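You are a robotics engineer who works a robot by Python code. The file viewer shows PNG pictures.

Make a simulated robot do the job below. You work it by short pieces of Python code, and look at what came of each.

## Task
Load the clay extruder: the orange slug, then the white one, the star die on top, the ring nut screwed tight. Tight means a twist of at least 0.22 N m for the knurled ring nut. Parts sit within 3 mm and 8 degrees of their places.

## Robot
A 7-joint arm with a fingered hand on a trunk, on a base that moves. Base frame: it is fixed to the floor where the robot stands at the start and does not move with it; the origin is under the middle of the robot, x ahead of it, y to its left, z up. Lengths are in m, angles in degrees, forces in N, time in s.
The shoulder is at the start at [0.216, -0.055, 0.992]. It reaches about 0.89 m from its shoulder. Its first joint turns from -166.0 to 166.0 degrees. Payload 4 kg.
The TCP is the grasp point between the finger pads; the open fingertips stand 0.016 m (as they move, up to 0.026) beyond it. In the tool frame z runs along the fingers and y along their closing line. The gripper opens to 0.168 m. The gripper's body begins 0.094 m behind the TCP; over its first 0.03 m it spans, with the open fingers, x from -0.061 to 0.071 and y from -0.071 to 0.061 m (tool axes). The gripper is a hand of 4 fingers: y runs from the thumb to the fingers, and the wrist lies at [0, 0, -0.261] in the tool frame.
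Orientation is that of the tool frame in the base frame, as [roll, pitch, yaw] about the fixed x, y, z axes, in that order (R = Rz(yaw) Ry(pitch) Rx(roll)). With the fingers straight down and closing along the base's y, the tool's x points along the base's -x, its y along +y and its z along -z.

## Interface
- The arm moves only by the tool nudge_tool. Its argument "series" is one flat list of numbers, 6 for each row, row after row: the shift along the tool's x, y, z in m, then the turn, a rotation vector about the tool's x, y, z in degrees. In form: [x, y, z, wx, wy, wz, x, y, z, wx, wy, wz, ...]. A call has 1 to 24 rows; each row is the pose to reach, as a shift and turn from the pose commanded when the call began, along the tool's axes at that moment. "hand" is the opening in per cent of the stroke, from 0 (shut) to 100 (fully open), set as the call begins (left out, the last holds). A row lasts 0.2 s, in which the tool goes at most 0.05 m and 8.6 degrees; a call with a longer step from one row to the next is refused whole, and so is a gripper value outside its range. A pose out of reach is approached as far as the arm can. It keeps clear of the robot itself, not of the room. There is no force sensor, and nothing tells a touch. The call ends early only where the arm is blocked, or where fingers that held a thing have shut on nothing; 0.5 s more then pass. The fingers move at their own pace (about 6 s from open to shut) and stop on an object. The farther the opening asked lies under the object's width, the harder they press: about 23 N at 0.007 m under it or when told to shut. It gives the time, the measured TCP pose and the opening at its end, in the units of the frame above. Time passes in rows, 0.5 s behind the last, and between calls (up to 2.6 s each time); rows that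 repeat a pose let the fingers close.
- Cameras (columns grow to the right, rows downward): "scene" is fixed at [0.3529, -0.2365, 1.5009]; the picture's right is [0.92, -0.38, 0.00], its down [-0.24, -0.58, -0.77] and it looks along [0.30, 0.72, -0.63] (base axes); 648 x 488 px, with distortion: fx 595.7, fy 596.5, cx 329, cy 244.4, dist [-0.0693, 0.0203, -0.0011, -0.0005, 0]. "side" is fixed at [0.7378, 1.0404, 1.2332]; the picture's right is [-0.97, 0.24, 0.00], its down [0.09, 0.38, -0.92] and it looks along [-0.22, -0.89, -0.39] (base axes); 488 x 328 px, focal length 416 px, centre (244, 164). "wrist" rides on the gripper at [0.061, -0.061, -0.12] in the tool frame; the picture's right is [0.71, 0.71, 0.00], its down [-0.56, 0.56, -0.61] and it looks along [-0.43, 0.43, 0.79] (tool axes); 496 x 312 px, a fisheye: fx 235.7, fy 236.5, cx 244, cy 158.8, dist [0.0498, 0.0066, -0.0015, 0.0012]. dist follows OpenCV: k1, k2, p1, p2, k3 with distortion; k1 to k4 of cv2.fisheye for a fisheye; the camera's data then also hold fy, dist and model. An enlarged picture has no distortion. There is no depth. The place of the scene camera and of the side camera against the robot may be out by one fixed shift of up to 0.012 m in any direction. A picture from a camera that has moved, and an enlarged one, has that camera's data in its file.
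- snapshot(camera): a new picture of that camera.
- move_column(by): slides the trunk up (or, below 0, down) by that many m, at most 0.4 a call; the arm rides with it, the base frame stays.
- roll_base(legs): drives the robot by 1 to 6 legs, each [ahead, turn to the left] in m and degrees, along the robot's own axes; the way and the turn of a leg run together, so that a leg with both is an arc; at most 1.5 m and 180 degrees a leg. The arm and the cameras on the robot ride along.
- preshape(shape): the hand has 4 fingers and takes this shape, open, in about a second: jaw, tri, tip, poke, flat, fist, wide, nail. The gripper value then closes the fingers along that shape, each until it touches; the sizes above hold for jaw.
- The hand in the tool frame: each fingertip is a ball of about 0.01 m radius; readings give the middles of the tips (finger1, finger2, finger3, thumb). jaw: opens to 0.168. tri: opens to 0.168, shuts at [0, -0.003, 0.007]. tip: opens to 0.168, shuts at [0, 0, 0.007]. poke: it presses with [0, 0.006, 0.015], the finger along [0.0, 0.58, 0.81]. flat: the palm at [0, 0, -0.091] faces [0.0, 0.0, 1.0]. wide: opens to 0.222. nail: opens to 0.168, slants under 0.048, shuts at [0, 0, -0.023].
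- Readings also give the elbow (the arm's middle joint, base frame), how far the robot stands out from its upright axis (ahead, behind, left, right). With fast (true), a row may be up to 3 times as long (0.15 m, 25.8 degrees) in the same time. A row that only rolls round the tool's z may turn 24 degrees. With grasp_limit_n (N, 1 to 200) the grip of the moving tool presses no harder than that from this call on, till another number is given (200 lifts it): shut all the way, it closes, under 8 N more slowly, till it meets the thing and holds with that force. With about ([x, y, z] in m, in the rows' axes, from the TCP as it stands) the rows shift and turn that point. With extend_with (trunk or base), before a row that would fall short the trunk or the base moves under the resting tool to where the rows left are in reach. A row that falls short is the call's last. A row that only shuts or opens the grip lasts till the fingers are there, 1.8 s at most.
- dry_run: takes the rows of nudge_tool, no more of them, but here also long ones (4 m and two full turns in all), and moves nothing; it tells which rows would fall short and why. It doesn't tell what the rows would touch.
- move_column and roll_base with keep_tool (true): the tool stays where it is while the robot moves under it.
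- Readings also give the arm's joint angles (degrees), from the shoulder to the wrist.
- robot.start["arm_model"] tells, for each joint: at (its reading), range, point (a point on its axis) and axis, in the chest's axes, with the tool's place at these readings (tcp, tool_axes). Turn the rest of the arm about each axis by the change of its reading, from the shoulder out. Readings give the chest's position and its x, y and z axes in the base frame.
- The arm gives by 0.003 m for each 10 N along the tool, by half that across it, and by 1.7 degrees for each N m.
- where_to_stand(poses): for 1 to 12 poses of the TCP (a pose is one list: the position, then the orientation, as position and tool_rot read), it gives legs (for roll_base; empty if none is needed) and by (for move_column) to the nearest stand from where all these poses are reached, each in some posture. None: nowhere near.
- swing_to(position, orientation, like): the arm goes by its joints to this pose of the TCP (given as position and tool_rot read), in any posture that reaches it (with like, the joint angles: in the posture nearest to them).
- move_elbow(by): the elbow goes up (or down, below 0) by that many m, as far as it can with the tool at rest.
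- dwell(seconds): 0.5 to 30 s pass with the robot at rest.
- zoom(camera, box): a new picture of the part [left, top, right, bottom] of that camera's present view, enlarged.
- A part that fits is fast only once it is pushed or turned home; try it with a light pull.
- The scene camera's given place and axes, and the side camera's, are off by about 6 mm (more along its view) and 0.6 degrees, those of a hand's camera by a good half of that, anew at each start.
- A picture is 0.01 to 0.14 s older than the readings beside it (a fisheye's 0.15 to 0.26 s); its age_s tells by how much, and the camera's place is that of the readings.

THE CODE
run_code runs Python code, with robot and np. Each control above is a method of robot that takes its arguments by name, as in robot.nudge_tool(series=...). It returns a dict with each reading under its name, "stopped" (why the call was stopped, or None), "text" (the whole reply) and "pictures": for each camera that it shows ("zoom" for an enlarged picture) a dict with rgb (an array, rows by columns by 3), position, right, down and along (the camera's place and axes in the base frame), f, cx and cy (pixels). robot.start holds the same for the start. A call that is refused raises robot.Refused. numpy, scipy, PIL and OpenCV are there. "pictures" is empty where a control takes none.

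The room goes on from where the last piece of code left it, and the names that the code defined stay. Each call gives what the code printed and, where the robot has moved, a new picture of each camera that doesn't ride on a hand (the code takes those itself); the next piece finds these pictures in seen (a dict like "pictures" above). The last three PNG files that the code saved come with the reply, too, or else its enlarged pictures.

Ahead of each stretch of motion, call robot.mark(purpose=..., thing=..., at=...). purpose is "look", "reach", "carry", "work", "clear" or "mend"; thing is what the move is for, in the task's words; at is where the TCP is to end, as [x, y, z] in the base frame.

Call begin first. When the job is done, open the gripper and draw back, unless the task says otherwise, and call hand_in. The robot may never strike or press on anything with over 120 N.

Request:
begin()

```text
The code runs in /workdir/runs/start0.
clock: 0.0
position: [0.3042, 0.2219, 1.1113]
tool_rot: [180.0, 0.0, -180.0]
opening: 0.1676
shape: jaw
fingertips: [[0.0933, -0.0005, 0.0068], [-0.0004, 0.0926, 0.0071], [-0.0922, -0.0003, 0.0071], [-0.0002, -0.0935, 0.0067]]
joint angles: [19.5, -87.2, -6.1, 96.1, -20.0, 90.0, -2.4]
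elbow: [0.2196, -0.0508, 1.3373]
trunk travel left (down, up): [-0.555, 0.035]
robot x, y, heading: [0.0032, 0.0036, -0.0]
stands out: [0.408, 0.255, 0.327, 0.267]
chest position: [-0.0005, -0.0006, 1.0722]
chest axes: [[1.0, 0.0, 0.0], [0.0, 1.0, -0.0001], [0.0, 0.0001, 1.0]]
at 0 s; pictures: scene, side
```

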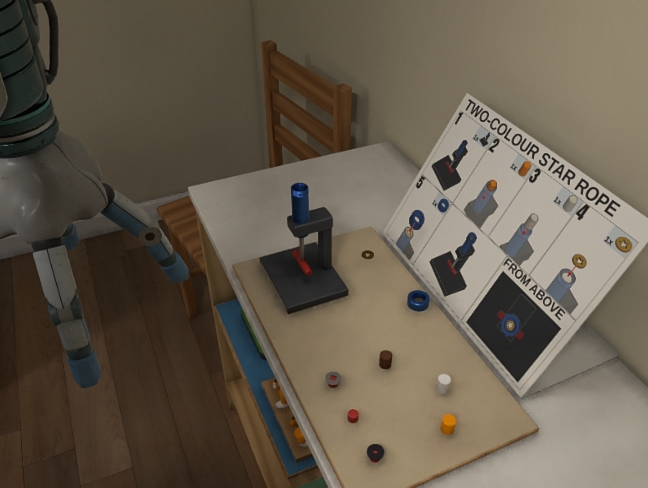

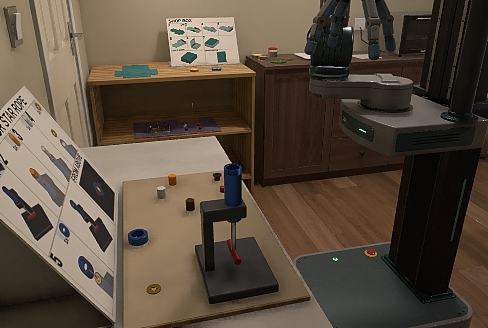

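```python
import cv2, PIL.Image as Im
print(robot.start.keys())
print(robot.start['arm_model'])
def save(p,name):
    Im.fromarray(p['rgb'] if isinstance(p,dict) else p).save(name)
def Z(cam,box,name):
    r=robot.zoom(camera=cam,box=box); p=r['pictures']['zoom']; save(p,name); return p
z1=Z('scene',[380,80,648,400],'z1.png')
z2=Z('scene',[240,165,440,325],'z2.png')
z3=Z('scene',[310,330,490,480],'z3.png')
for k,v in z1.items():
    print(k, v if k!='rgb' else v.shape)
```

```text
dict_keys(['stopped', 'text', 'clock', 'position', 'tool_rot', 'opening', 'shape', 'fingertips', 'joint angles', 'elbow', 'trunk travel left (down, up)', 'robot x, y, heading', 'stands out', 'chest position', 'chest axes', 'pictures', 'arm_model'])
{'at': [19.5, -87.15, -6.1, 96.11, -19.97, 89.99, -2.39], 'range': [[-164.0, 164.0], [-135.0, 135.0], [-84.0, 118.0], [2.0, 147.0], [-84.0, 84.0], [-115.0, 115.0], [-172.0, 172.0]], 'point': [[0.06, -0.0001, -0.1597], [0.2165, -0.0555, -0.0797], [0.2165, -0.0555, 0.0001], [0.2195, -0.0482, 0.2647], [0.2999, 0.1474, 0.3006], [0.303, 0.2222, 0.3006], [0.303, 0.2222, 0.2306]], 'axis': [[0.0, 0.0001, -1.0], [0.0, 0.0001, -1.0], [-0.9249, 0.3803, 0.0], [-0.9249, 0.3803, 0.0], [-0.0001, -0.0001, -1.0], [-0.9991, 0.0416, 0.0001], [0.0, 0.0001, -1.0]], 'slides': [False, False, False, False, False, False, False], 'tcp': [0.303, 0.2223, 0.0398], 'tool_axes': [[-1.0, -0.0001, 0.0], [-0.0001, 1.0, 0.0001], [0.0, 0.0001, -1.0]]}
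position [ 0.3529 -0.2365  1.5009]
right [ 0.9232 -0.3843  0.    ]
down [-0.2429 -0.5835 -0.7749]
along [ 0.2978  0.7154 -0.632 ]
f 887.6
cx 139.8
cy 250.0
age_s 0.119
rgb (488, 648, 3)
at 0 s; pictures: z1.png, z2.png, z3.png
```

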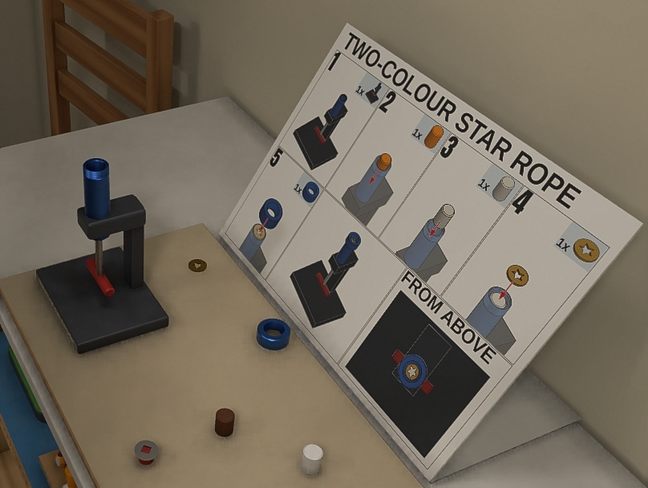

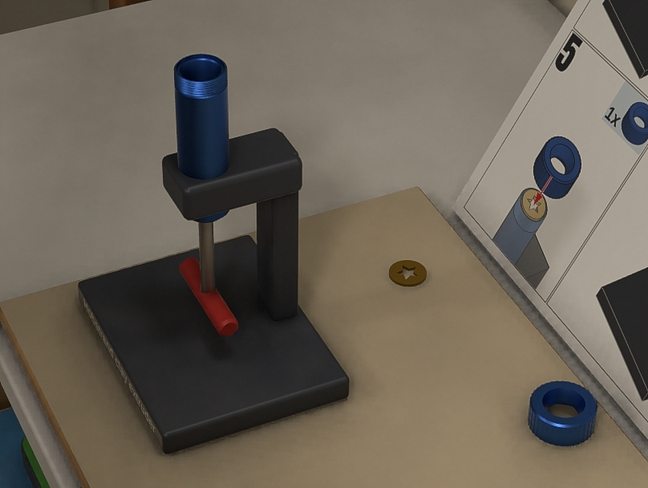

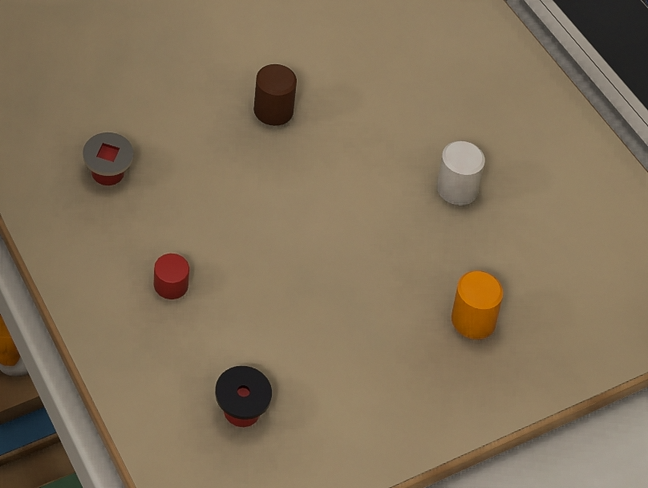

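```python
a=Z('scene',[440,130,560,260],'z1.png')
b=Z('scene',[520,210,640,320],'z2.png')
c=Z('scene',[455,270,575,380],'z3.png')
```

```text
at 0 s; pictures: z1.png, z2.png, z3.png
```

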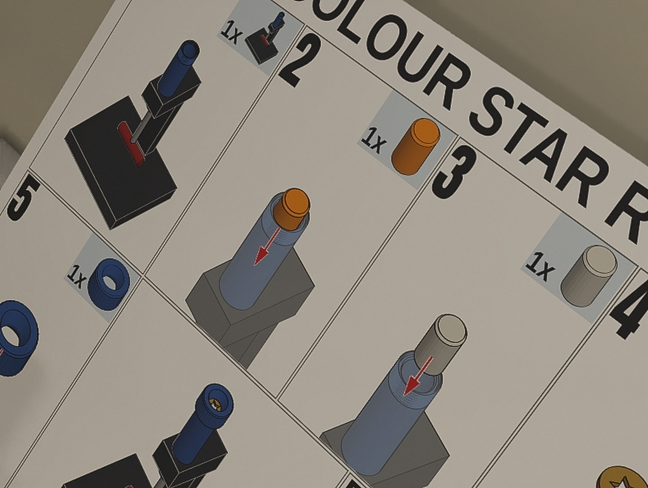

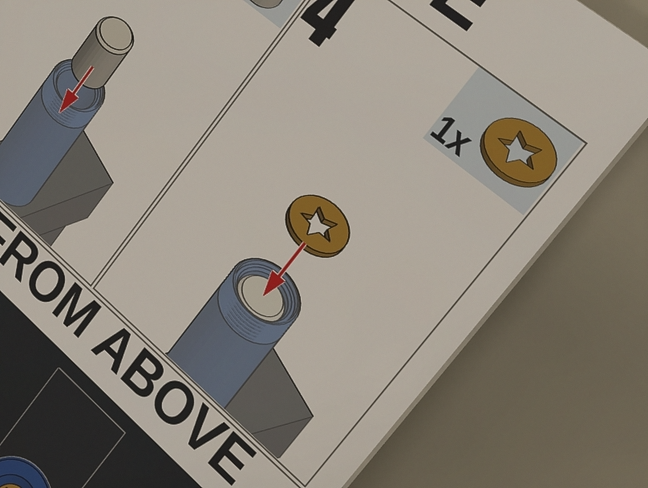

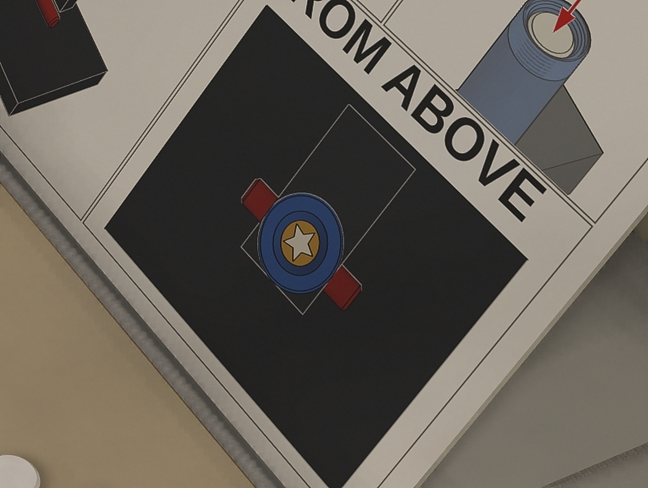

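```python
s1=Z('side',[180,150,300,310],'z1.png')
s2=Z('side',[115,160,245,260],'z2.png')
s3=Z('side',[105,215,205,305],'z3.png')
for k,v in s1.items():
    print(k, v if k!='rgb' else v.shape)
for k,v in robot.start['pictures']['scene'].items():
    print(k, v if k!='rgb' else v.shape)
```

```text
position [0.7378 1.0404 1.2332]
right [-0.971  0.239  0.   ]
down [ 0.0942  0.3828 -0.919 ]
along [-0.2196 -0.8924 -0.3942]
f 852.0
cx 252.2
cy 28.7
age_s 0.062
rgb (328, 488, 3)
position [ 0.3529 -0.2365  1.5009]
right [ 0.9232 -0.3843  0.    ]
down [-0.2429 -0.5835 -0.7749]
along [ 0.2978  0.7154 -0.632 ]
f 595.7
cx 329.0
cy 244.4
fy 596.5
dist [-0.0693  0.0203 -0.0011 -0.0005  0.    ]
model radial
age_s 0.119
rgb (488, 648, 3)
at 0 s; pictures: z1.png, z2.png, z3.png
```

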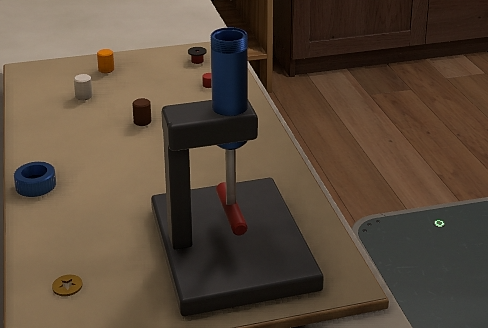

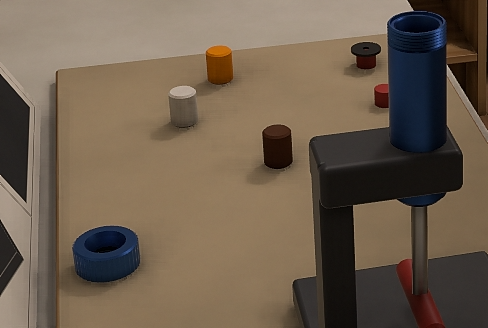

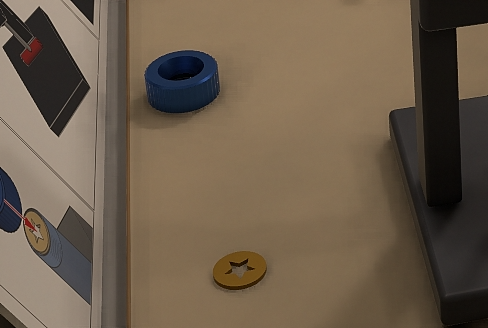

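```python
def zc(cam,cx,cy,k=6):
    W,H={'scene':(648,488),'side':(488,328),'wrist':(496,312)}[cam]
    w=W/k/2;h=H/k/2
    cx=min(max(cx,w),W-w); cy=min(max(cy,h),H-h)
    return robot.zoom(camera=cam,box=[cx-w,cy-h,cx+w,cy+h])['pictures']['zoom']
def crop(p,box,k=4,grid=20):
    im=p['rgb'] if isinstance(p,dict) else p
    x0,y0,x1,y1=[int(v) for v in box]
    x0=max(x0,0);y0=max(y0,0)
    c=cv2.resize(np.ascontiguousarray(im[y0:y1,x0:x1]),None,fx=k,fy=k,interpolation=cv2.INTER_CUBIC)
    if grid:
        for x in range((x0//grid+1)*grid,x1,grid):
            X=int((x-x0+.5)*k); cv2.line(c,(X,0),(X,8),(255,255,0),1); cv2.putText(c,str(x),(X-12,20),0,.35,(255,255,0),1)
        for y in range((y0//grid+1)*grid,y1,grid):
            Y=int((y-y0+.5)*k); cv2.line(c,(0,Y),(8,Y),(255,255,0),1); cv2.putText(c,str(y),(10,Y+4),0,.35,(255,255,0),1)
    return c
P={}
P['sc_bar']=zc('scene',302,205); P['sc_die']=zc('scene',392,278); P['sc_slug']=zc('scene',446,404)
P['sd_bar']=zc('side',233,185); P['sd_die']=zc('side',153,289); P['sd_nut']=zc('side',138,237); P['sd_slug']=zc('side',172,190)
for k in ['sc_bar','sc_die','sc_slug']: save(P[k],k+'.png'); print(k,P[k]['f'],P[k]['cx'],P[k]['cy'])
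```

```text
sc_bar 3565.8 485.8 479.4
sc_die 3558.5 -54.0 42.2
sc_slug 3468.8 -365.7 -694.6
at 0 s; pictures: sc_bar.png, sc_die.png, sc_slug.png
```

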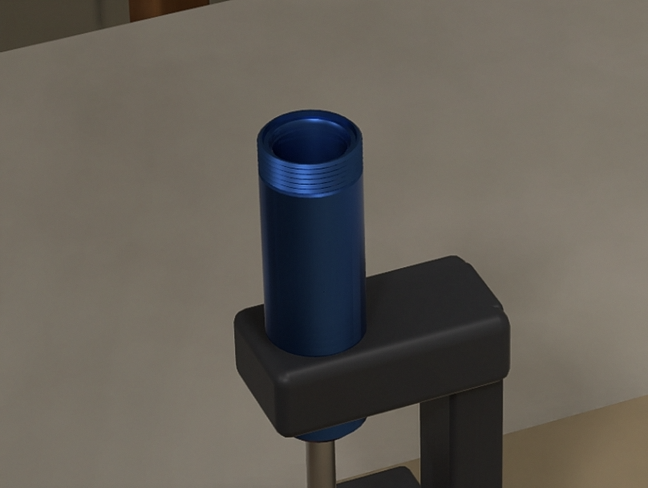

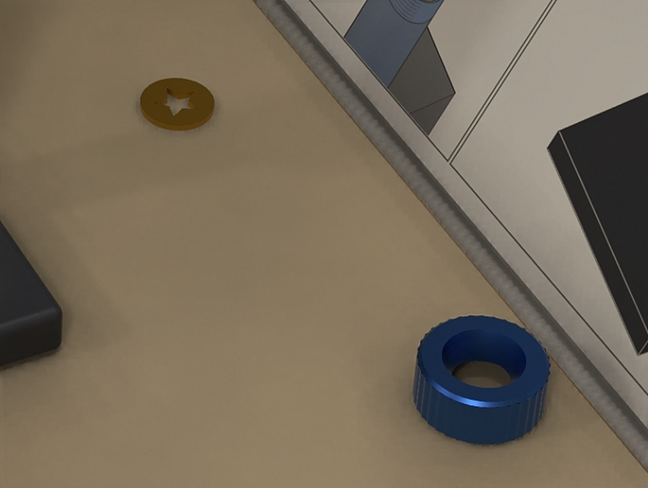

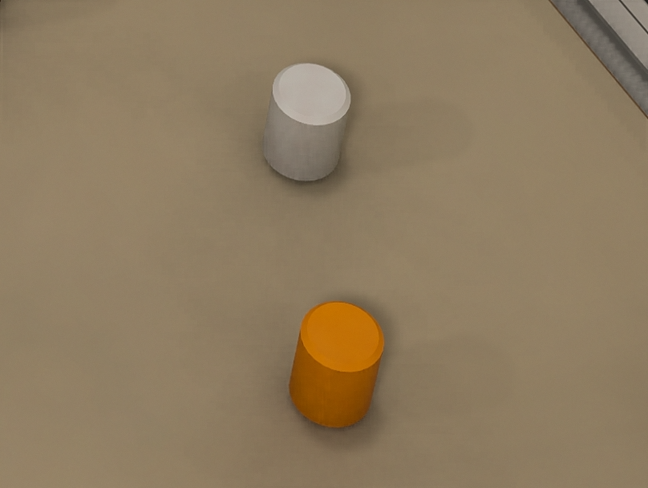

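```python
im=np.vstack([np.hstack([P['sd_bar']['rgb'],P['sd_die']['rgb']]),np.hstack([P['sd_nut']['rgb'],P['sd_slug']['rgb']])])
save(im,'sd.png')
w=robot.snapshot(camera='wrist')['pictures']['wrist']; save(w,'w.png')
for k,v in w.items():
    print(k, v if k!='rgb' else v.shape)
```

```text
position [0.241  0.1609 1.2313]
right [-7.074e-01  7.068e-01 -7.000e-04]
down [0.5577 0.5587 0.6139]
along [ 0.4342  0.4339 -0.7894]
f 235.7
cx 244.0
cy 158.8
fy 236.5
dist [ 0.0498  0.0066 -0.0015  0.0012]
model fisheye
age_s 0.232
rgb (312, 496, 3)
at 0 s; pictures: sd.png, w.png
```

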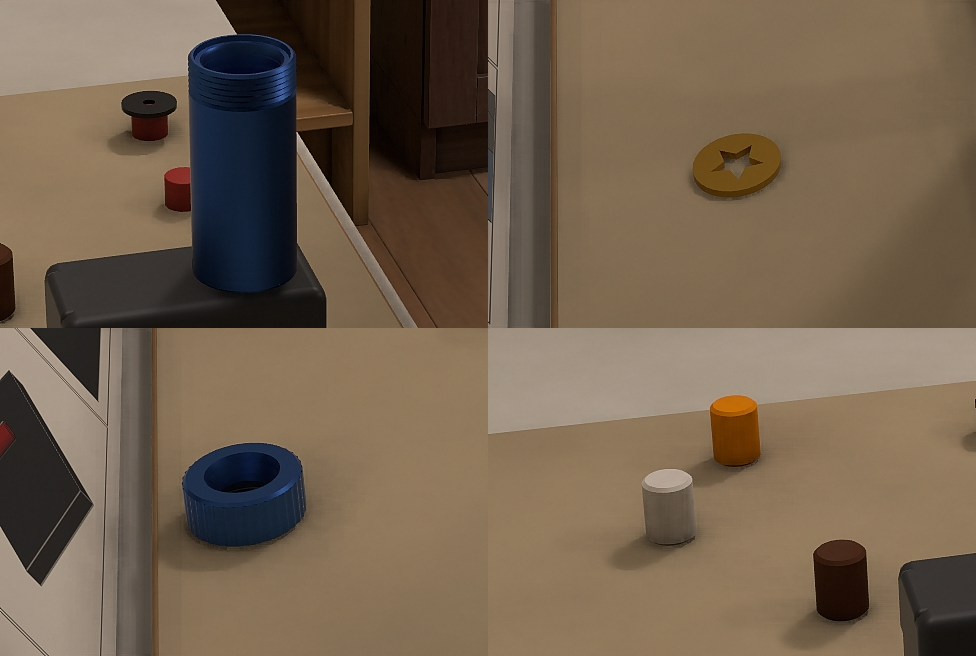

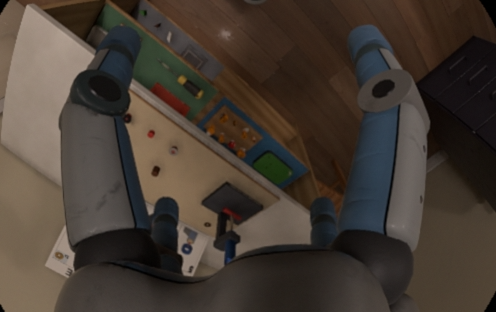

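```python
from scipy.spatial.transform import Rotation as Rot
np.set_printoptions(precision=4,suppress=True,linewidth=150)
def ray(p,u,v):
    f=p['f']; fy=p.get('fy',f)
    x=(u-p['cx'])/f; y=(v-p['cy'])/fy
    if 'dist' in p and p['dist'] is not None:
        K=np.array([[f,0,p['cx']],[0,fy,p['cy']],[0,0,1.]])
        pt=np.array([[[u,v]]],float)
        if p['model']=='fisheye': x,y=cv2.fisheye.undistortPoints(pt,K,np.array(p['dist'],float))[0,0]
        else: x,y=cv2.undistortPoints(pt,K,np.array(p['dist'],float))[0,0]
    d=np.array(p['along'])+x*np.array(p['right'])+y*np.array(p['down'])
    return np.array(p['position'],float),d/np.linalg.norm(d)
def proj(p,X):
    X=np.atleast_2d(X)-np.array(p['position'])
    c=np.stack([X@p['right'],X@p['down'],X@p['along']],1)
    f=p['f']; fy=p.get('fy',f)
    K=np.array([[f,0,p['cx']],[0,fy,p['cy']],[0,0,1.]])
    if 'dist' in p and p['dist'] is not None:
        if p['model']=='fisheye': return cv2.fisheye.projectPoints(c[None],np.zeros(3),np.zeros(3),K,np.array(p['dist'],float))[0][0]
        return cv2.projectPoints(c,np.zeros(3),np.zeros(3),K,np.array(p['dist'],float))[0][:,0]
    return np.stack([p['cx']+f*c[:,0]/c[:,2],p['cy']+fy*c[:,1]/c[:,2]],1)
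def tri(rs):
    A=np.zeros((3,3));b=np.zeros(3)
    for o,d in rs:
        M=np.eye(3)-np.outer(d,d);A+=M;b+=M@o
    X=np.linalg.solve(A,b)
    return X,[np.linalg.norm(np.cross(X-o,d)) for o,d in rs]
def onz(p,u,v,z):
    o,d=ray(p,u,v); return o+d*(z-o[2])/d[2]
obs={'bar':[('sc_bar',310,137),('sd_bar',241.5,54)],
'die':[('sc_die',177.5,101.5),('sd_die',736.5-488,162)],
'nut':[('sc_die',484,359),('sd_nut',242,470-328)],
'white':[('sc_slug',311.5,93),('sd_slug',667.5-488,479-328)],
'orange':[('sc_slug',342,335),('sd_slug',734-488,404-328)]}
for k,v in obs.items():
    X,e=tri([ray(P[a],u,w) for a,u,w in v]); print(k,X,np.array(e), [ (X-P[a]['position'])@P[a]['along']/P[a]['f']*1000 for a,u,w in v])
save(np.hstack([crop(P['sc_bar'],[245,95,375,210],5),crop(P['sd_bar'],[176,15,306,130],5)]),'c1.png')
save(np.hstack([crop(P['sc_die'],[128,60,228,145],6),crop(P['sd_die'],[198,120,298,205],6)]),'c2.png')
save(np.hstack([crop(P['sc_die'],[405,305,560,455],4),crop(P['sd_nut'],[168,90,323,240],4)]),'c3.png')
```

```text
bar [0.6135 0.4916 0.9868] [0.0064 0.0064] [np.float64(0.2589485842009725), np.float64(0.24650662479658514)]
die [0.7448 0.5055 0.7984] [0.006 0.006] [np.float64(0.3067230396533428), np.float64(0.25975624244303036)]
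nut [0.7674 0.3594 0.8117] [0.005 0.005] [np.float64(0.2768976765392158), np.float64(0.30799240105524267)]
white [0.7147 0.1926 0.8186] [0.0042 0.0042] [np.float64(0.2438644989698442), np.float64(0.37130585124924265)]
orange [0.6851 0.1307 0.8183] [0.004 0.004] [np.float64(0.2286064720170687), np.float64(0.39611060918866414)]
at 0 s; pictures: c1.png, c2.png, c3.png
```

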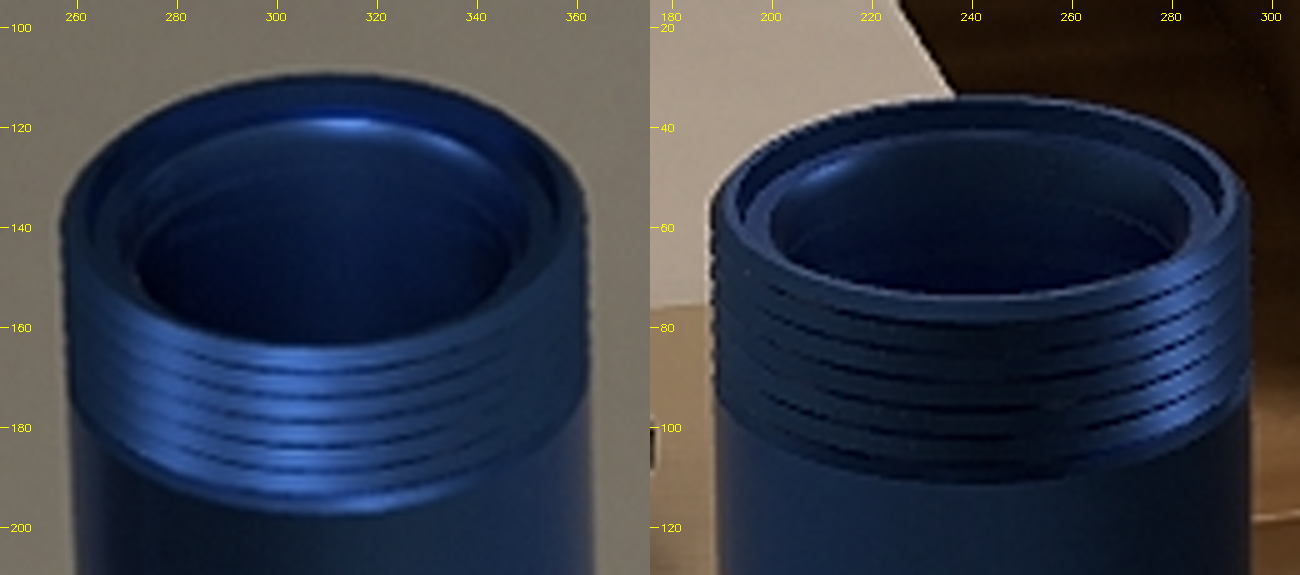

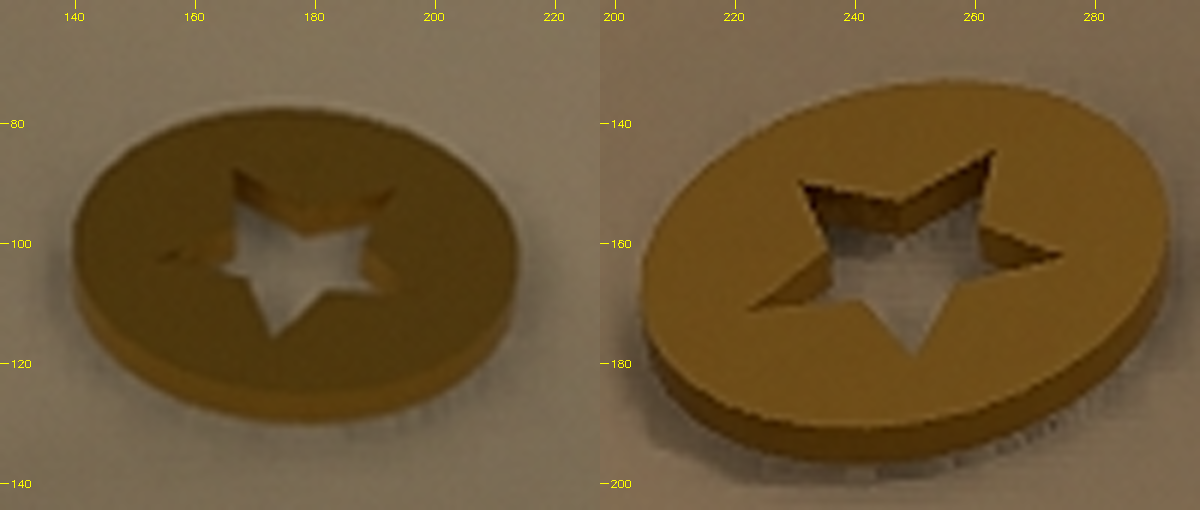

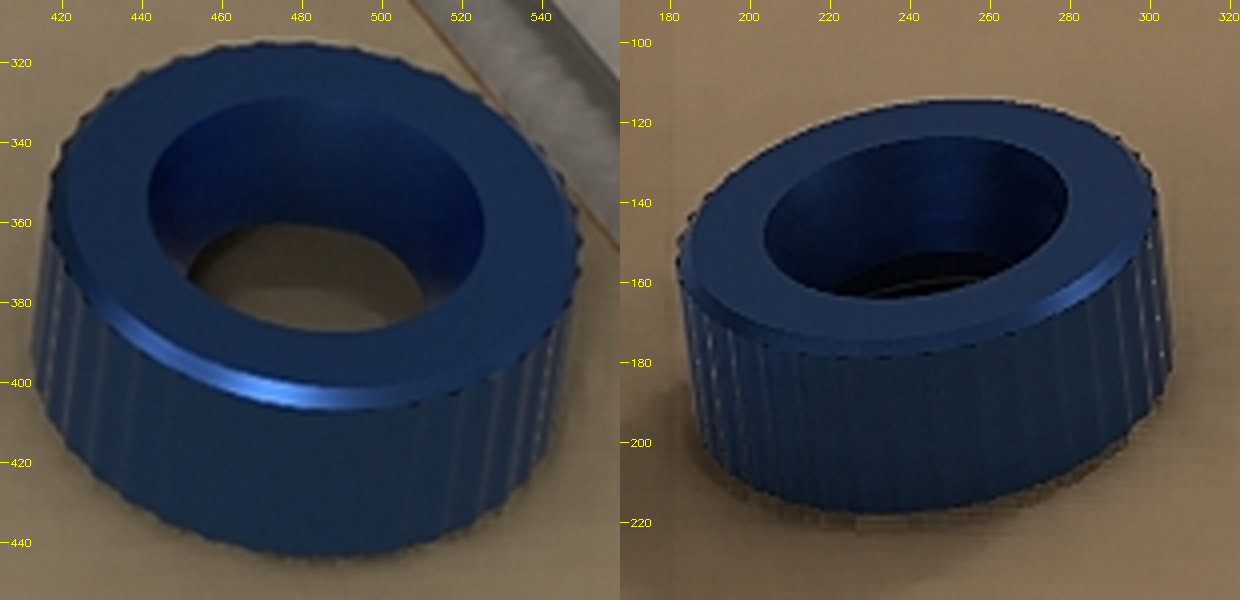

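```python
S0=robot.start['pictures']['scene']; D0=robot.start['pictures']['side']
print('board corner far-left',tri([ray(S0,233,264),ray(D0,310,297)]))
print('board corner near-right',tri([ray(S0,538,428),ray(D0,123,181)]))
for n,(u,v) in {'table far-left':(188,187),'table edge near':(333,487),'sheet bl':(384,233),'sheet br':(520,396),'board left near':(345,487)}.items():
    print(n,onz(S0,u,v,0.79))
for n,(u,v) in {'table edge':(333,327),'table corner':(216,137)}.items():
    print(n,onz(D0,u,v,0.79))
print('sheet top right',tri([ray(S0,650,224),ray(D0,25,86)]))
b1=Z('side',[280,180,488,328],'z1.png')
b2=Z('side',[280,0,488,160],'z2.png')
b3=Z('scene',[0,100,240,400],'z3.png')
poses=[[0.685,0.131,0.82,180,0,180],[0.715,0.193,0.82,180,0,180],[0.745,0.505,0.80,180,0,90],[0.767,0.359,0.81,180,0,180],[0.6135,0.4916,1.06,180,0,180],[0.6135,0.4916,1.0,180,0,90],[0.745,0.505,1.05,180,0,90]]
print(robot.where_to_stand(poses=poses)['text'])
```

```text
board corner far-left (array([0.511 , 0.5748, 0.7943]), [np.float64(0.00752305480581808), np.float64(0.007523054805818061)])
board corner near-right (array([0.8023, 0.0834, 0.7945]), [np.float64(0.0037490359531248993), np.float64(0.003749035953124837)])
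table far-left [0.4829 0.8646 0.79  ]
table edge near [0.5055 0.1166 0.79  ]
sheet bl [0.7995 0.5595 0.79  ]
sheet br [0.8103 0.14   0.79  ]
board left near [0.5195 0.1107 0.79  ]
table edge [0.5084 0.6345 0.79  ]
table corner [ 0.5254 -0.1963  0.79  ]
sheet top right (array([0.9599, 0.1539, 1.0515]), [np.float64(0.0016893279889640277), np.float64(0.0016893279889640914)])
legs: [[0.0, 53.1], [0.375, 0.0], [0.0, -53.1]]
by: 0.0
at 0 s; pictures: scene, side, z1.png, z2.png, z3.png
```

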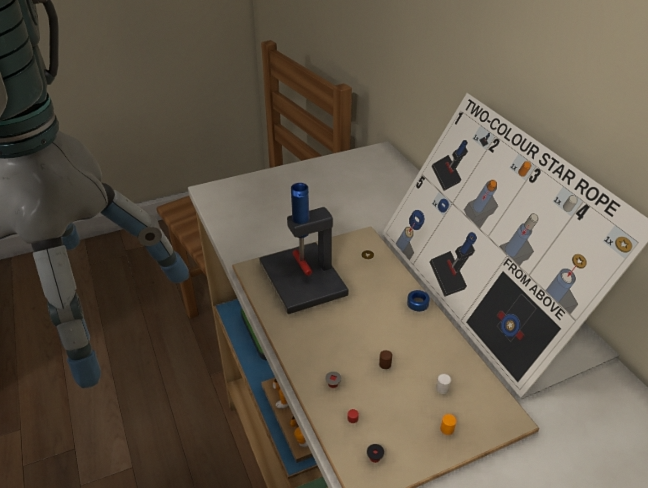

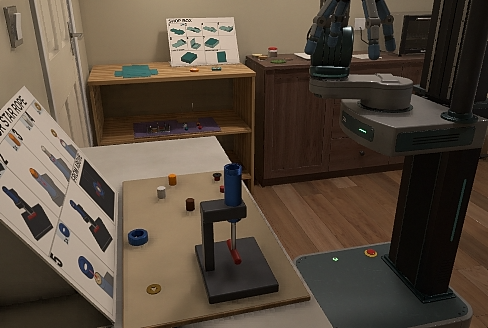

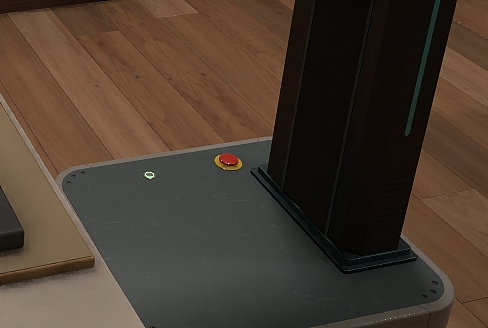

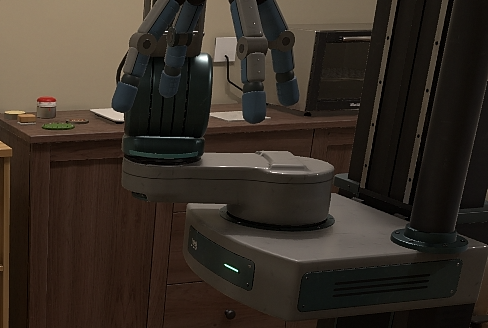

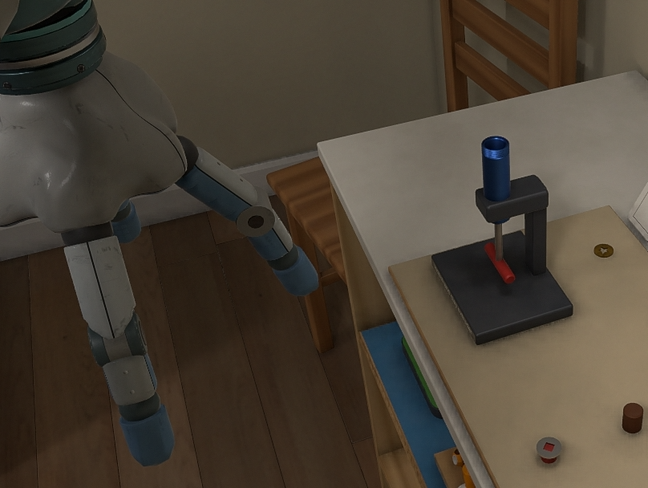

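```python
from scipy.optimize import least_squares
AM=robot.start['arm_model']
q0=np.array(AM['at']); lo,hi=np.array(AM['range']).T
def fk(q,pts=False):
    R=np.eye(3);t=np.zeros(3);out=[]
    for i in range(7):
        p=np.array(AM['point'][i]);a=np.array(AM['axis'][i]);a=a/np.linalg.norm(a)
        out.append(R@p+t)
        Ri=Rot.from_rotvec(a*np.radians(q[i]-q0[i])).as_matrix()
        t=t+R@(p-Ri@p);R=R@Ri
    T=R@np.array(AM['tcp'])+t; Rt=R@np.array(AM['tool_axes']).T
    return (T,Rt,out) if pts else (T,Rt)
def Rof(e): return Rot.from_euler('xyz',e,degrees=True).as_matrix()
def ik(pos,e,base,qs,cz=1.072):
    Rb=Rof([0,0,base[2]]); p=Rb.T@(np.array(pos)-[base[0],base[1],cz]); Rt=Rb.T@Rof(e)
    def f(q):
        T,R=fk(q); return np.r_[(T-p)*1000,np.degrees(Rot.from_matrix(R@Rt.T).as_rotvec())*5,(q-qs)*0.01]
    r=least_squares(f,np.clip(qs,lo+1,hi-1),bounds=(lo,hi)); return r.x,np.linalg.norm(r.fun[:6])
for base in [(0.11,0.32,71),(0.12,0.32,0),(0.18,0.32,0)]:
    print(base); q=q0.copy()
    for ps in poses:
        q,e=ik(ps[:3],ps[3:],base,q); print('  ',ps,q.round(0),round(e,2))
# base outline from side camera
for z in (0.2,0.25,0.3):
    print(z,[onz(b1,u,v,z)[:2] for u,v in [(57,178),(75,167),(270,137),(450,290),(430,315),(145,325)]])
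```

```text
(0.11, 0.32, 71)
   [0.685, 0.131, 0.82, 180, 0, 180] [ 117.  -29.   45.   84.   -0.   51. -106.] 0.0
   [0.715, 0.193, 0.82, 180, 0, 180] [ 111.  -30.   47.   81.   -0.   53. -100.] 0.0
   [0.745, 0.505, 0.8, 180, 0, 90] [ 78. -25.  51.  77.  -0.  52.  18.] 0.0
   [0.767, 0.359, 0.81, 180, 0, 180] [ 95. -30.  53.  71.  -0.  56. -84.] 0.0
   [0.6135, 0.4916, 1.06, 180, 0, 180] [ 92. -49.  11.  87.  -0.  82. -62.] 0.0
   [0.6135, 0.4916, 1.0, 180, 0, 90] [ 84. -38.   9. 102.  -0.  70.  25.] 0.0
   [0.745, 0.505, 1.05, 180, 0, 90] [ 73. -18.  36.  51.   0.  93.  16.] 0.01
(0.12, 0.32, 0)
   [0.685, 0.131, 0.82, 180, 0, 180] [ 64. -59.  41.  92.  -0.  48. -95.] 0.0
   [0.715, 0.193, 0.82, 180, 0, 180] [ 57. -59.  43.  88.  -0.  49. -88.] 0.0
   [0.745, 0.505, 0.8, 180, 0, 90] [ 22. -52.  52.  75.  -0.  53.  31.] 0.0
   [0.767, 0.359, 0.81, 180, 0, 180] [ 38. -56.  51.  75.  -0.  54. -73.] 0.0
   [0.6135, 0.4916, 1.06, 180, 0, 180] [ 34. -75.  16.  80.   0.  84. -48.] 0.0
   [0.6135, 0.4916, 1.0, 180, 0, 90] [ 34. -76.  18.  90.  -0.  73.  42.] 0.0
   [0.745, 0.505, 1.05, 180, 0, 90] [ 15. -45.  35.  53.  -0.  92.  29.] 0.01
(0.18, 0.32, 0)
   [0.685, 0.131, 0.82, 180, 0, 180] [ 70. -65.  33. 106.  -0.  41. -95.] 0.0
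   [0.715, 0.193, 0.82, 180, 0, 180] [ 63. -66.  35. 102.  -0.  43. -87.] 0.0
   [0.745, 0.505, 0.8, 180, 0, 90] [ 27. -63.  45.  89.  -0.  46.  36.] 0.0
   [0.767, 0.359, 0.81, 180, 0, 180] [ 44. -65.  43.  91.  -0.  47. -69.] 0.0
   [0.6135, 0.4916, 1.06, 180, 0, 180] [ 37. -86.   9.  89.  -0.  82. -42.] 0.0
   [0.6135, 0.4916, 1.0, 180, 0, 90] [ 40. -89.  12.  97.  -0.  71.  49.] 0.0
   [0.745, 0.505, 1.05, 180, 0, 90] [ 25. -61.  27.  66.  -0.  87.  36.] 0.0
0.2 [array([ 0.2043, -0.2786]), array([ 0.1597, -0.3027]), array([-0.2515, -0.3041]), array([-0.2917,  0.1398]), array([-0.2243,  0.1773]), array([0.2016, 0.093 ])]
0.25 [array([ 0.2302, -0.2148]), array([ 0.1877, -0.2377]), array([-0.2036, -0.2391]), array([-0.2418,  0.1834]), array([-0.1777,  0.219 ]), array([0.2275, 0.1389])]
0.3 [array([ 0.256 , -0.1509]), array([ 0.2156, -0.1727]), array([-0.1558, -0.174 ]), array([-0.192,  0.227]), array([-0.1312,  0.2608]), array([0.2535, 0.1847])]
at 0 s; pictures: none, as the robot has not moved
```

```python
robot.mark(purpose='reach',thing='orange slug',at=[0.685,0.131,0.82])
r=robot.roll_base(legs=[[0,70],[0.29,0],[0.08,-70]])
print(r['text'])
last=r
```

```text
clock: 8.1
position: [0.4781, 0.5331, 1.11]
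tool_rot: [-180.0, 0.0, 179.0]
opening: 0.1676
shape: jaw
fingertips: [[0.0933, -0.0005, 0.0068], [-0.0004, 0.0926, 0.0071], [-0.0922, -0.0003, 0.0071], [-0.0002, -0.0935, 0.0067]]
joint angles: [19.4, -87.1, -6.2, 96.3, -20.0, 90.0, -2.4]
elbow: [0.3876, 0.2654, 1.3352]
trunk travel left (down, up): [-0.555, 0.035]
robot x, y, heading: [0.1705, 0.3159, -1.0]
stands out: [0.408, 0.257, 0.327, 0.267]
chest position: [0.172, 0.3168, 1.0728]
chest axes: [[0.9998, -0.0177, 0.0], [0.0177, 0.9998, -0.0001], [0.0, 0.0001, 1.0]]
at 8 s; pictures: scene, side
```

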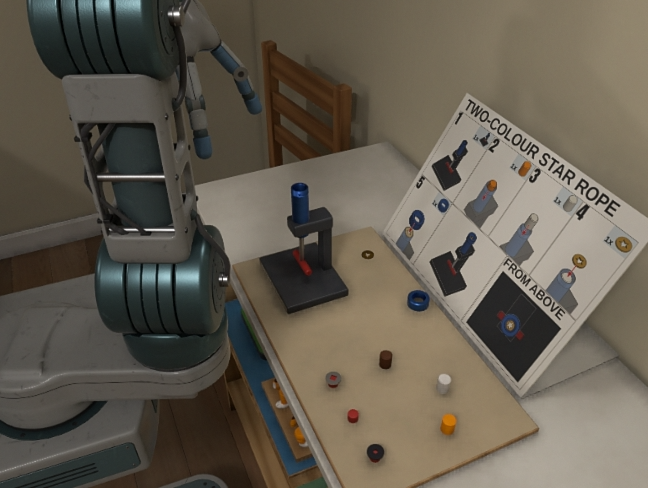

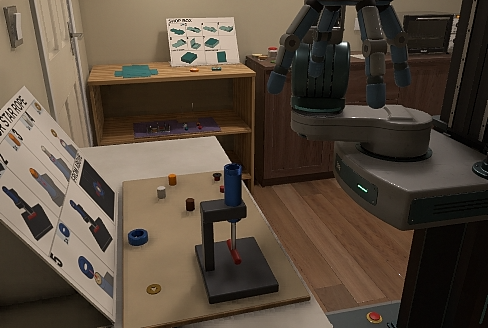

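```python
ST={}
def snapw(tag):
    r=robot.snapshot(camera='wrist'); P[tag]=r['pictures']['wrist']; ST[tag]=last; return P[tag]
w=snapw('wA'); save(crop(w,[0,0,496,312],2,40),'w.png')
P['scA_f']=zc('scene',228,125); P['sdA_f']=zc('side',380,80);P['sdA_f2']=zc('side',298,70)
save(crop(P['scA_f'],[0,0,648,488],1.5,40),'a.png'); save(np.hstack([crop(P['sdA_f2'],[0,0,488,328],1.5,40),crop(P['sdA_f'],[0,0,488,328],1.5,40)]),'b.png')
print(robot.snapshot(camera='wrist').keys())
```

```text
dict_keys(['stopped', 'text', 'taken', 'pictures'])
at 8 s; pictures: w.png, a.png, b.png
```

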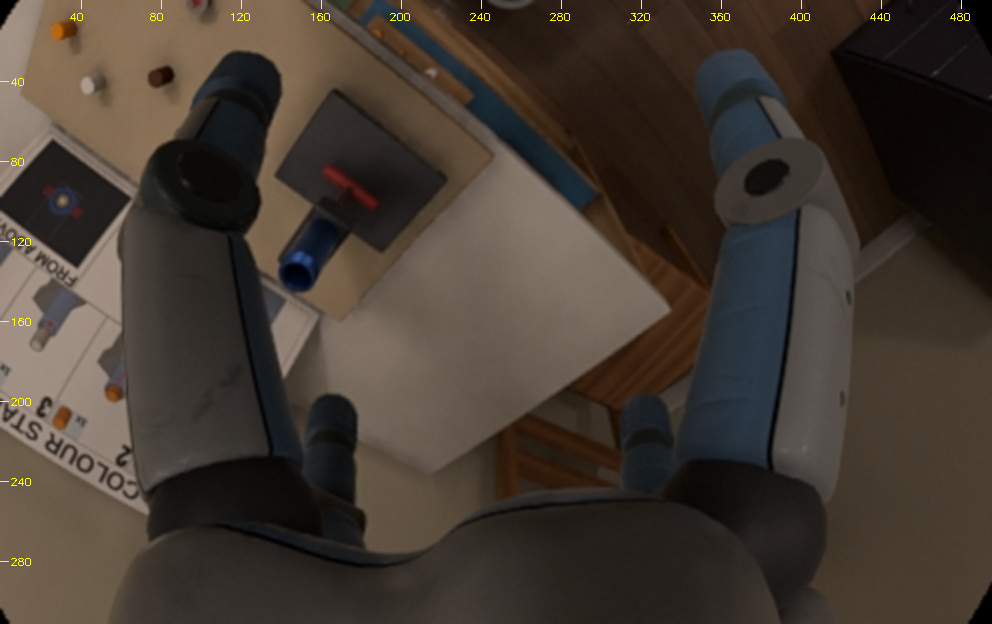

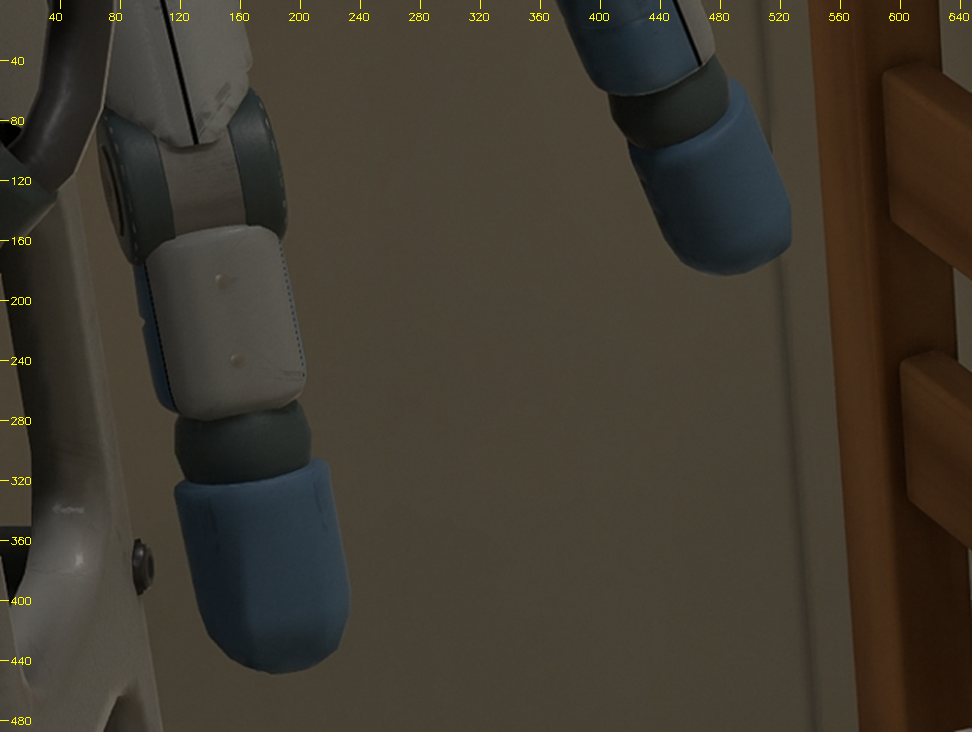

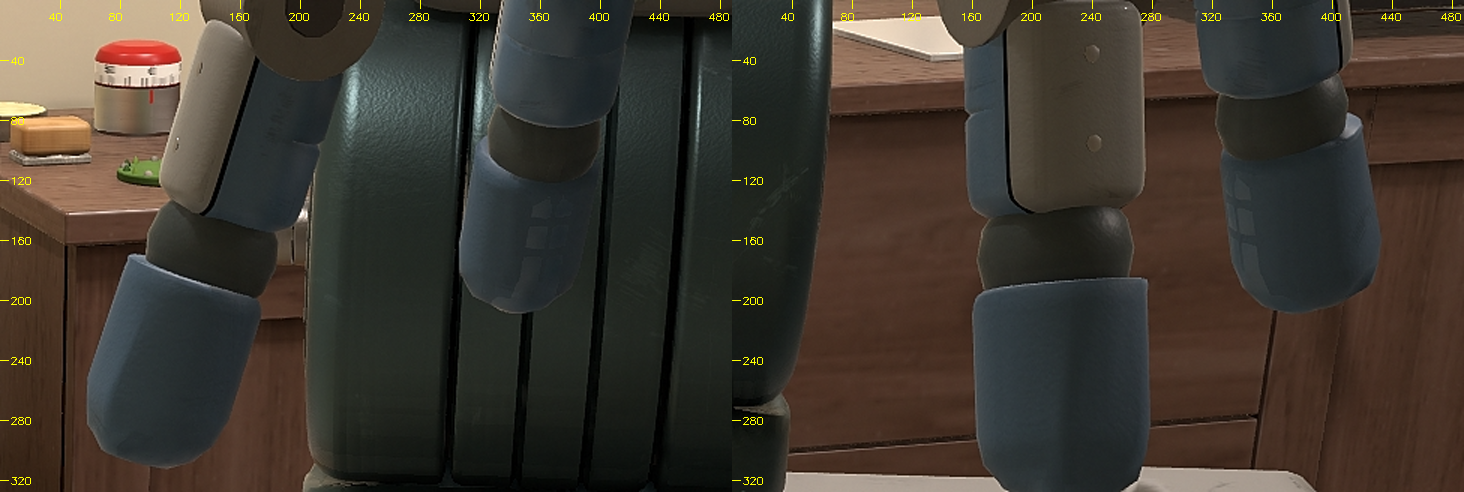

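```python
P['wA_bar']=zc('wrist',150,130); P['wA_slug']=zc('wrist',42,28); P['sdA_f']=zc('side',388,88)
print({k:v for k,v in P['wA_bar'].items() if k!='rgb'}); print({k:v for k,v in P['wA_slug'].items() if k!='rgb'})
save(np.hstack([crop(P['wA_bar'],[0,0,496,312],1.5,40),crop(P['wA_slug'],[0,0,496,312],1.5,40)]),'a.png')
def tips(st):
    return np.array(st['position'])+np.array(st['fingertips'])@Rof(st['tool_rot']).T
TA=tips(last); print(TA)
for k in ['scA_f','sdA_f','sdA_f2','wA']: print(k,proj(P[k],TA).round(1).tolist())
save(crop(P['sdA_f'],[0,0,488,328],1.5,40),'b.png')
```

```text
{'position': array([0.4148, 0.4707, 1.2311]), 'right': array([-0.6951,  0.7189, -0.0008]), 'down': array([0.5663, 0.5482, 0.6154]), 'along': array([ 0.4428,  0.4274, -0.7882]), 'f': 1188.2, 'cx': 765.5, 'cy': 409.5, 'age_s': 0.237}
{'position': array([0.4148, 0.4707, 1.2311]), 'right': array([-0.6951,  0.7189, -0.0008]), 'down': array([0.5663, 0.5482, 0.6154]), 'along': array([ 0.4428,  0.4274, -0.7882]), 'f': 310.4, 'cx': 665.4, 'cy': 665.4, 'age_s': 0.237}
[[0.3848 0.5342 1.1032]
 [0.4801 0.6257 1.1029]
 [0.5703 0.5312 1.1029]
 [0.4767 0.4396 1.1033]]
scA_f [[-231.6, 305.3], [93.8, 76.0], [541.2, 170.0], [260.8, 421.2]]
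sdA_f [[332.7, 158.0], [168.2, 289.8], [-431.2, 201.9], [-194.3, 97.1]]
sdA_f2 [[872.3, 265.9], [707.8, 397.7], [108.4, 309.8], [345.3, 205.0]]
wA [[362.7, 50.0], [320.1, 208.5], [169.5, 207.8], [127.5, 50.1]]
at 8 s; pictures: a.png, b.png
```

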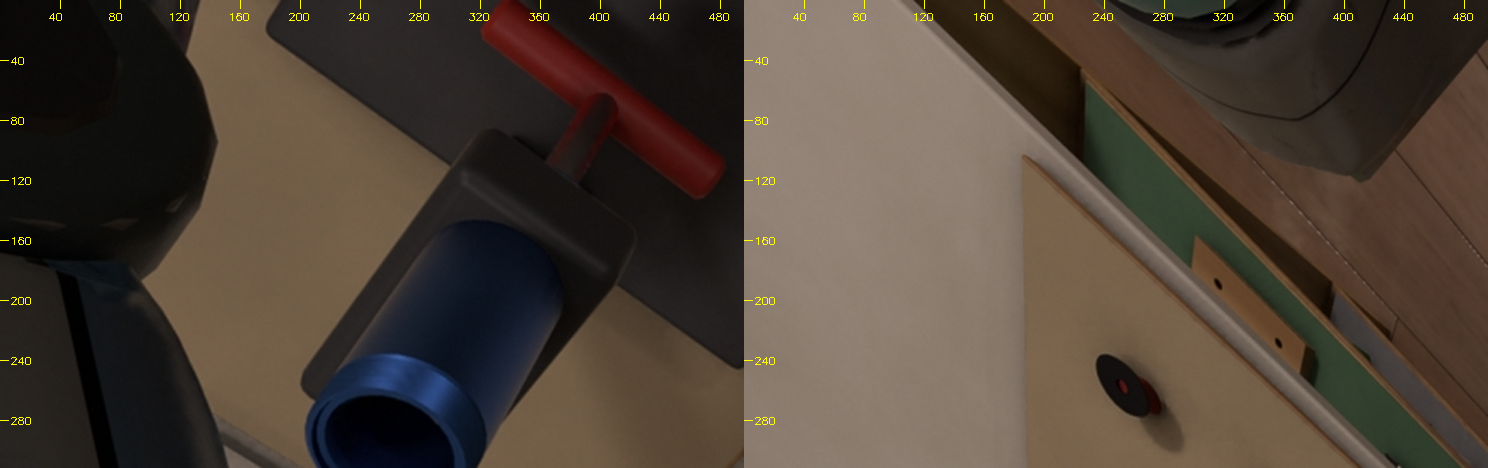

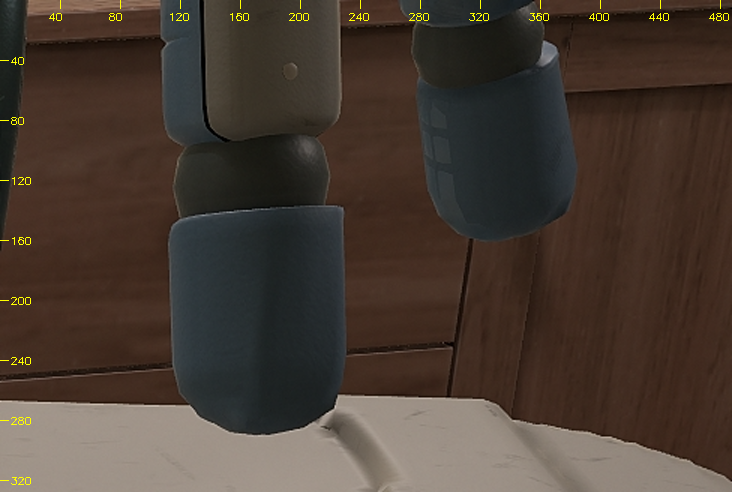

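```python
for box in ([203,133,285,185],[218,133,270,185],[203,118,285,200],[109,104,191,156],[124,109,176,161],[10,5,62,57],[203,83,285,135]):
    p=robot.zoom(camera='wrist',box=box)['pictures']['zoom']
    cs=[]
    for u,v in [(0,0),(248,156),(496,312)]:
        o,d=ray(p,u,v); cs.append(proj(P['wA'],o+d)[0].round(1).tolist())
    print(box,p['f'],p['cx'],p['cy'],cs)
save(p,'a.png')
```

```text
[203, 133, 285, 185] 1409.6 247.8 246.7 [[203.3, 118.1], [244.1, 143.6], [285.1, 169.7]]
[218, 133, 270, 185] 1850.3 247.8 246.4 [[212.8, 127.6], [244.0, 147.3], [275.5, 167.1]]
[203, 118, 285, 200] 1401.3 247.8 246.4 [[203.1, 117.9], [244.1, 143.6], [285.4, 169.8]]
[109, 104, 191, 156] 1195.6 768.4 410.6 [[110.4, 87.2], [147.5, 111.4], [191.2, 139.6]]
[124, 109, 176, 161] 1850.3 1037.1 452.0 [[123.6, 106.1], [148.8, 123.0], [176.8, 141.3]]
[10, 5, 62, 57] 728.5 1221.2 850.0 [[12.6, -2.8], [36.0, 10.0], [67.8, 27.6]]
[203, 83, 285, 135] 1373.1 247.8 545.8 [[203.6, 69.4], [244.1, 93.1], [285.9, 119.2]]
at 8 s; pictures: a.png
```

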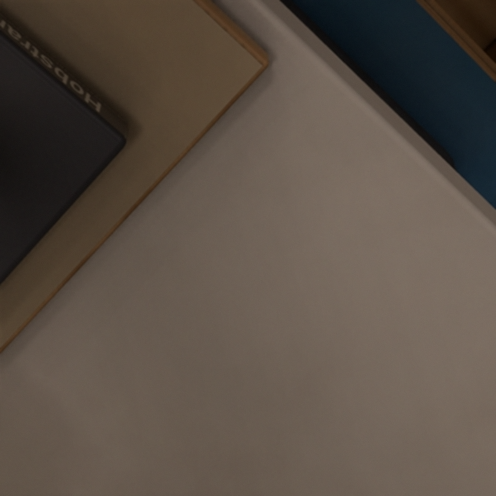

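```python
def zw(u,v,s=62):
    u=min(max(u,s/2),496-s/2); v=min(max(v,s/2),312-s/2)
    return robot.zoom(camera='wrist',box=[u-s/2,v-s/2,u+s/2,v+s/2])['pictures']['zoom']
P['wA_cor']=p
P['wA_bar']=zw(149,135); P['wA_slug']=zw(39,29,50)
save(np.hstack([crop(P['wA_bar'],[130,120,400,390],3,20),crop(P['wA_slug'],[100,100,370,370],3,20)]),'a.png')
P['sc_cor']=zc('scene',250,262); P['sd_cor']=zc('side',290,292)
save(np.hstack([crop(P['sc_cor'],[160,190,300,330],4,20),crop(P['sd_cor'],[290,130,430,270],4,20)]),'b.png')
save(np.hstack([crop(P['sc_slug'],[250,50,410,200],3,20),crop(P['sc_slug'],[260,290,420,440],3,20),crop(P['sd_slug'],[140,60,300,210],3,20)]),'c.png')
```

```text
at 8 s; pictures: a.png, b.png, c.png
```

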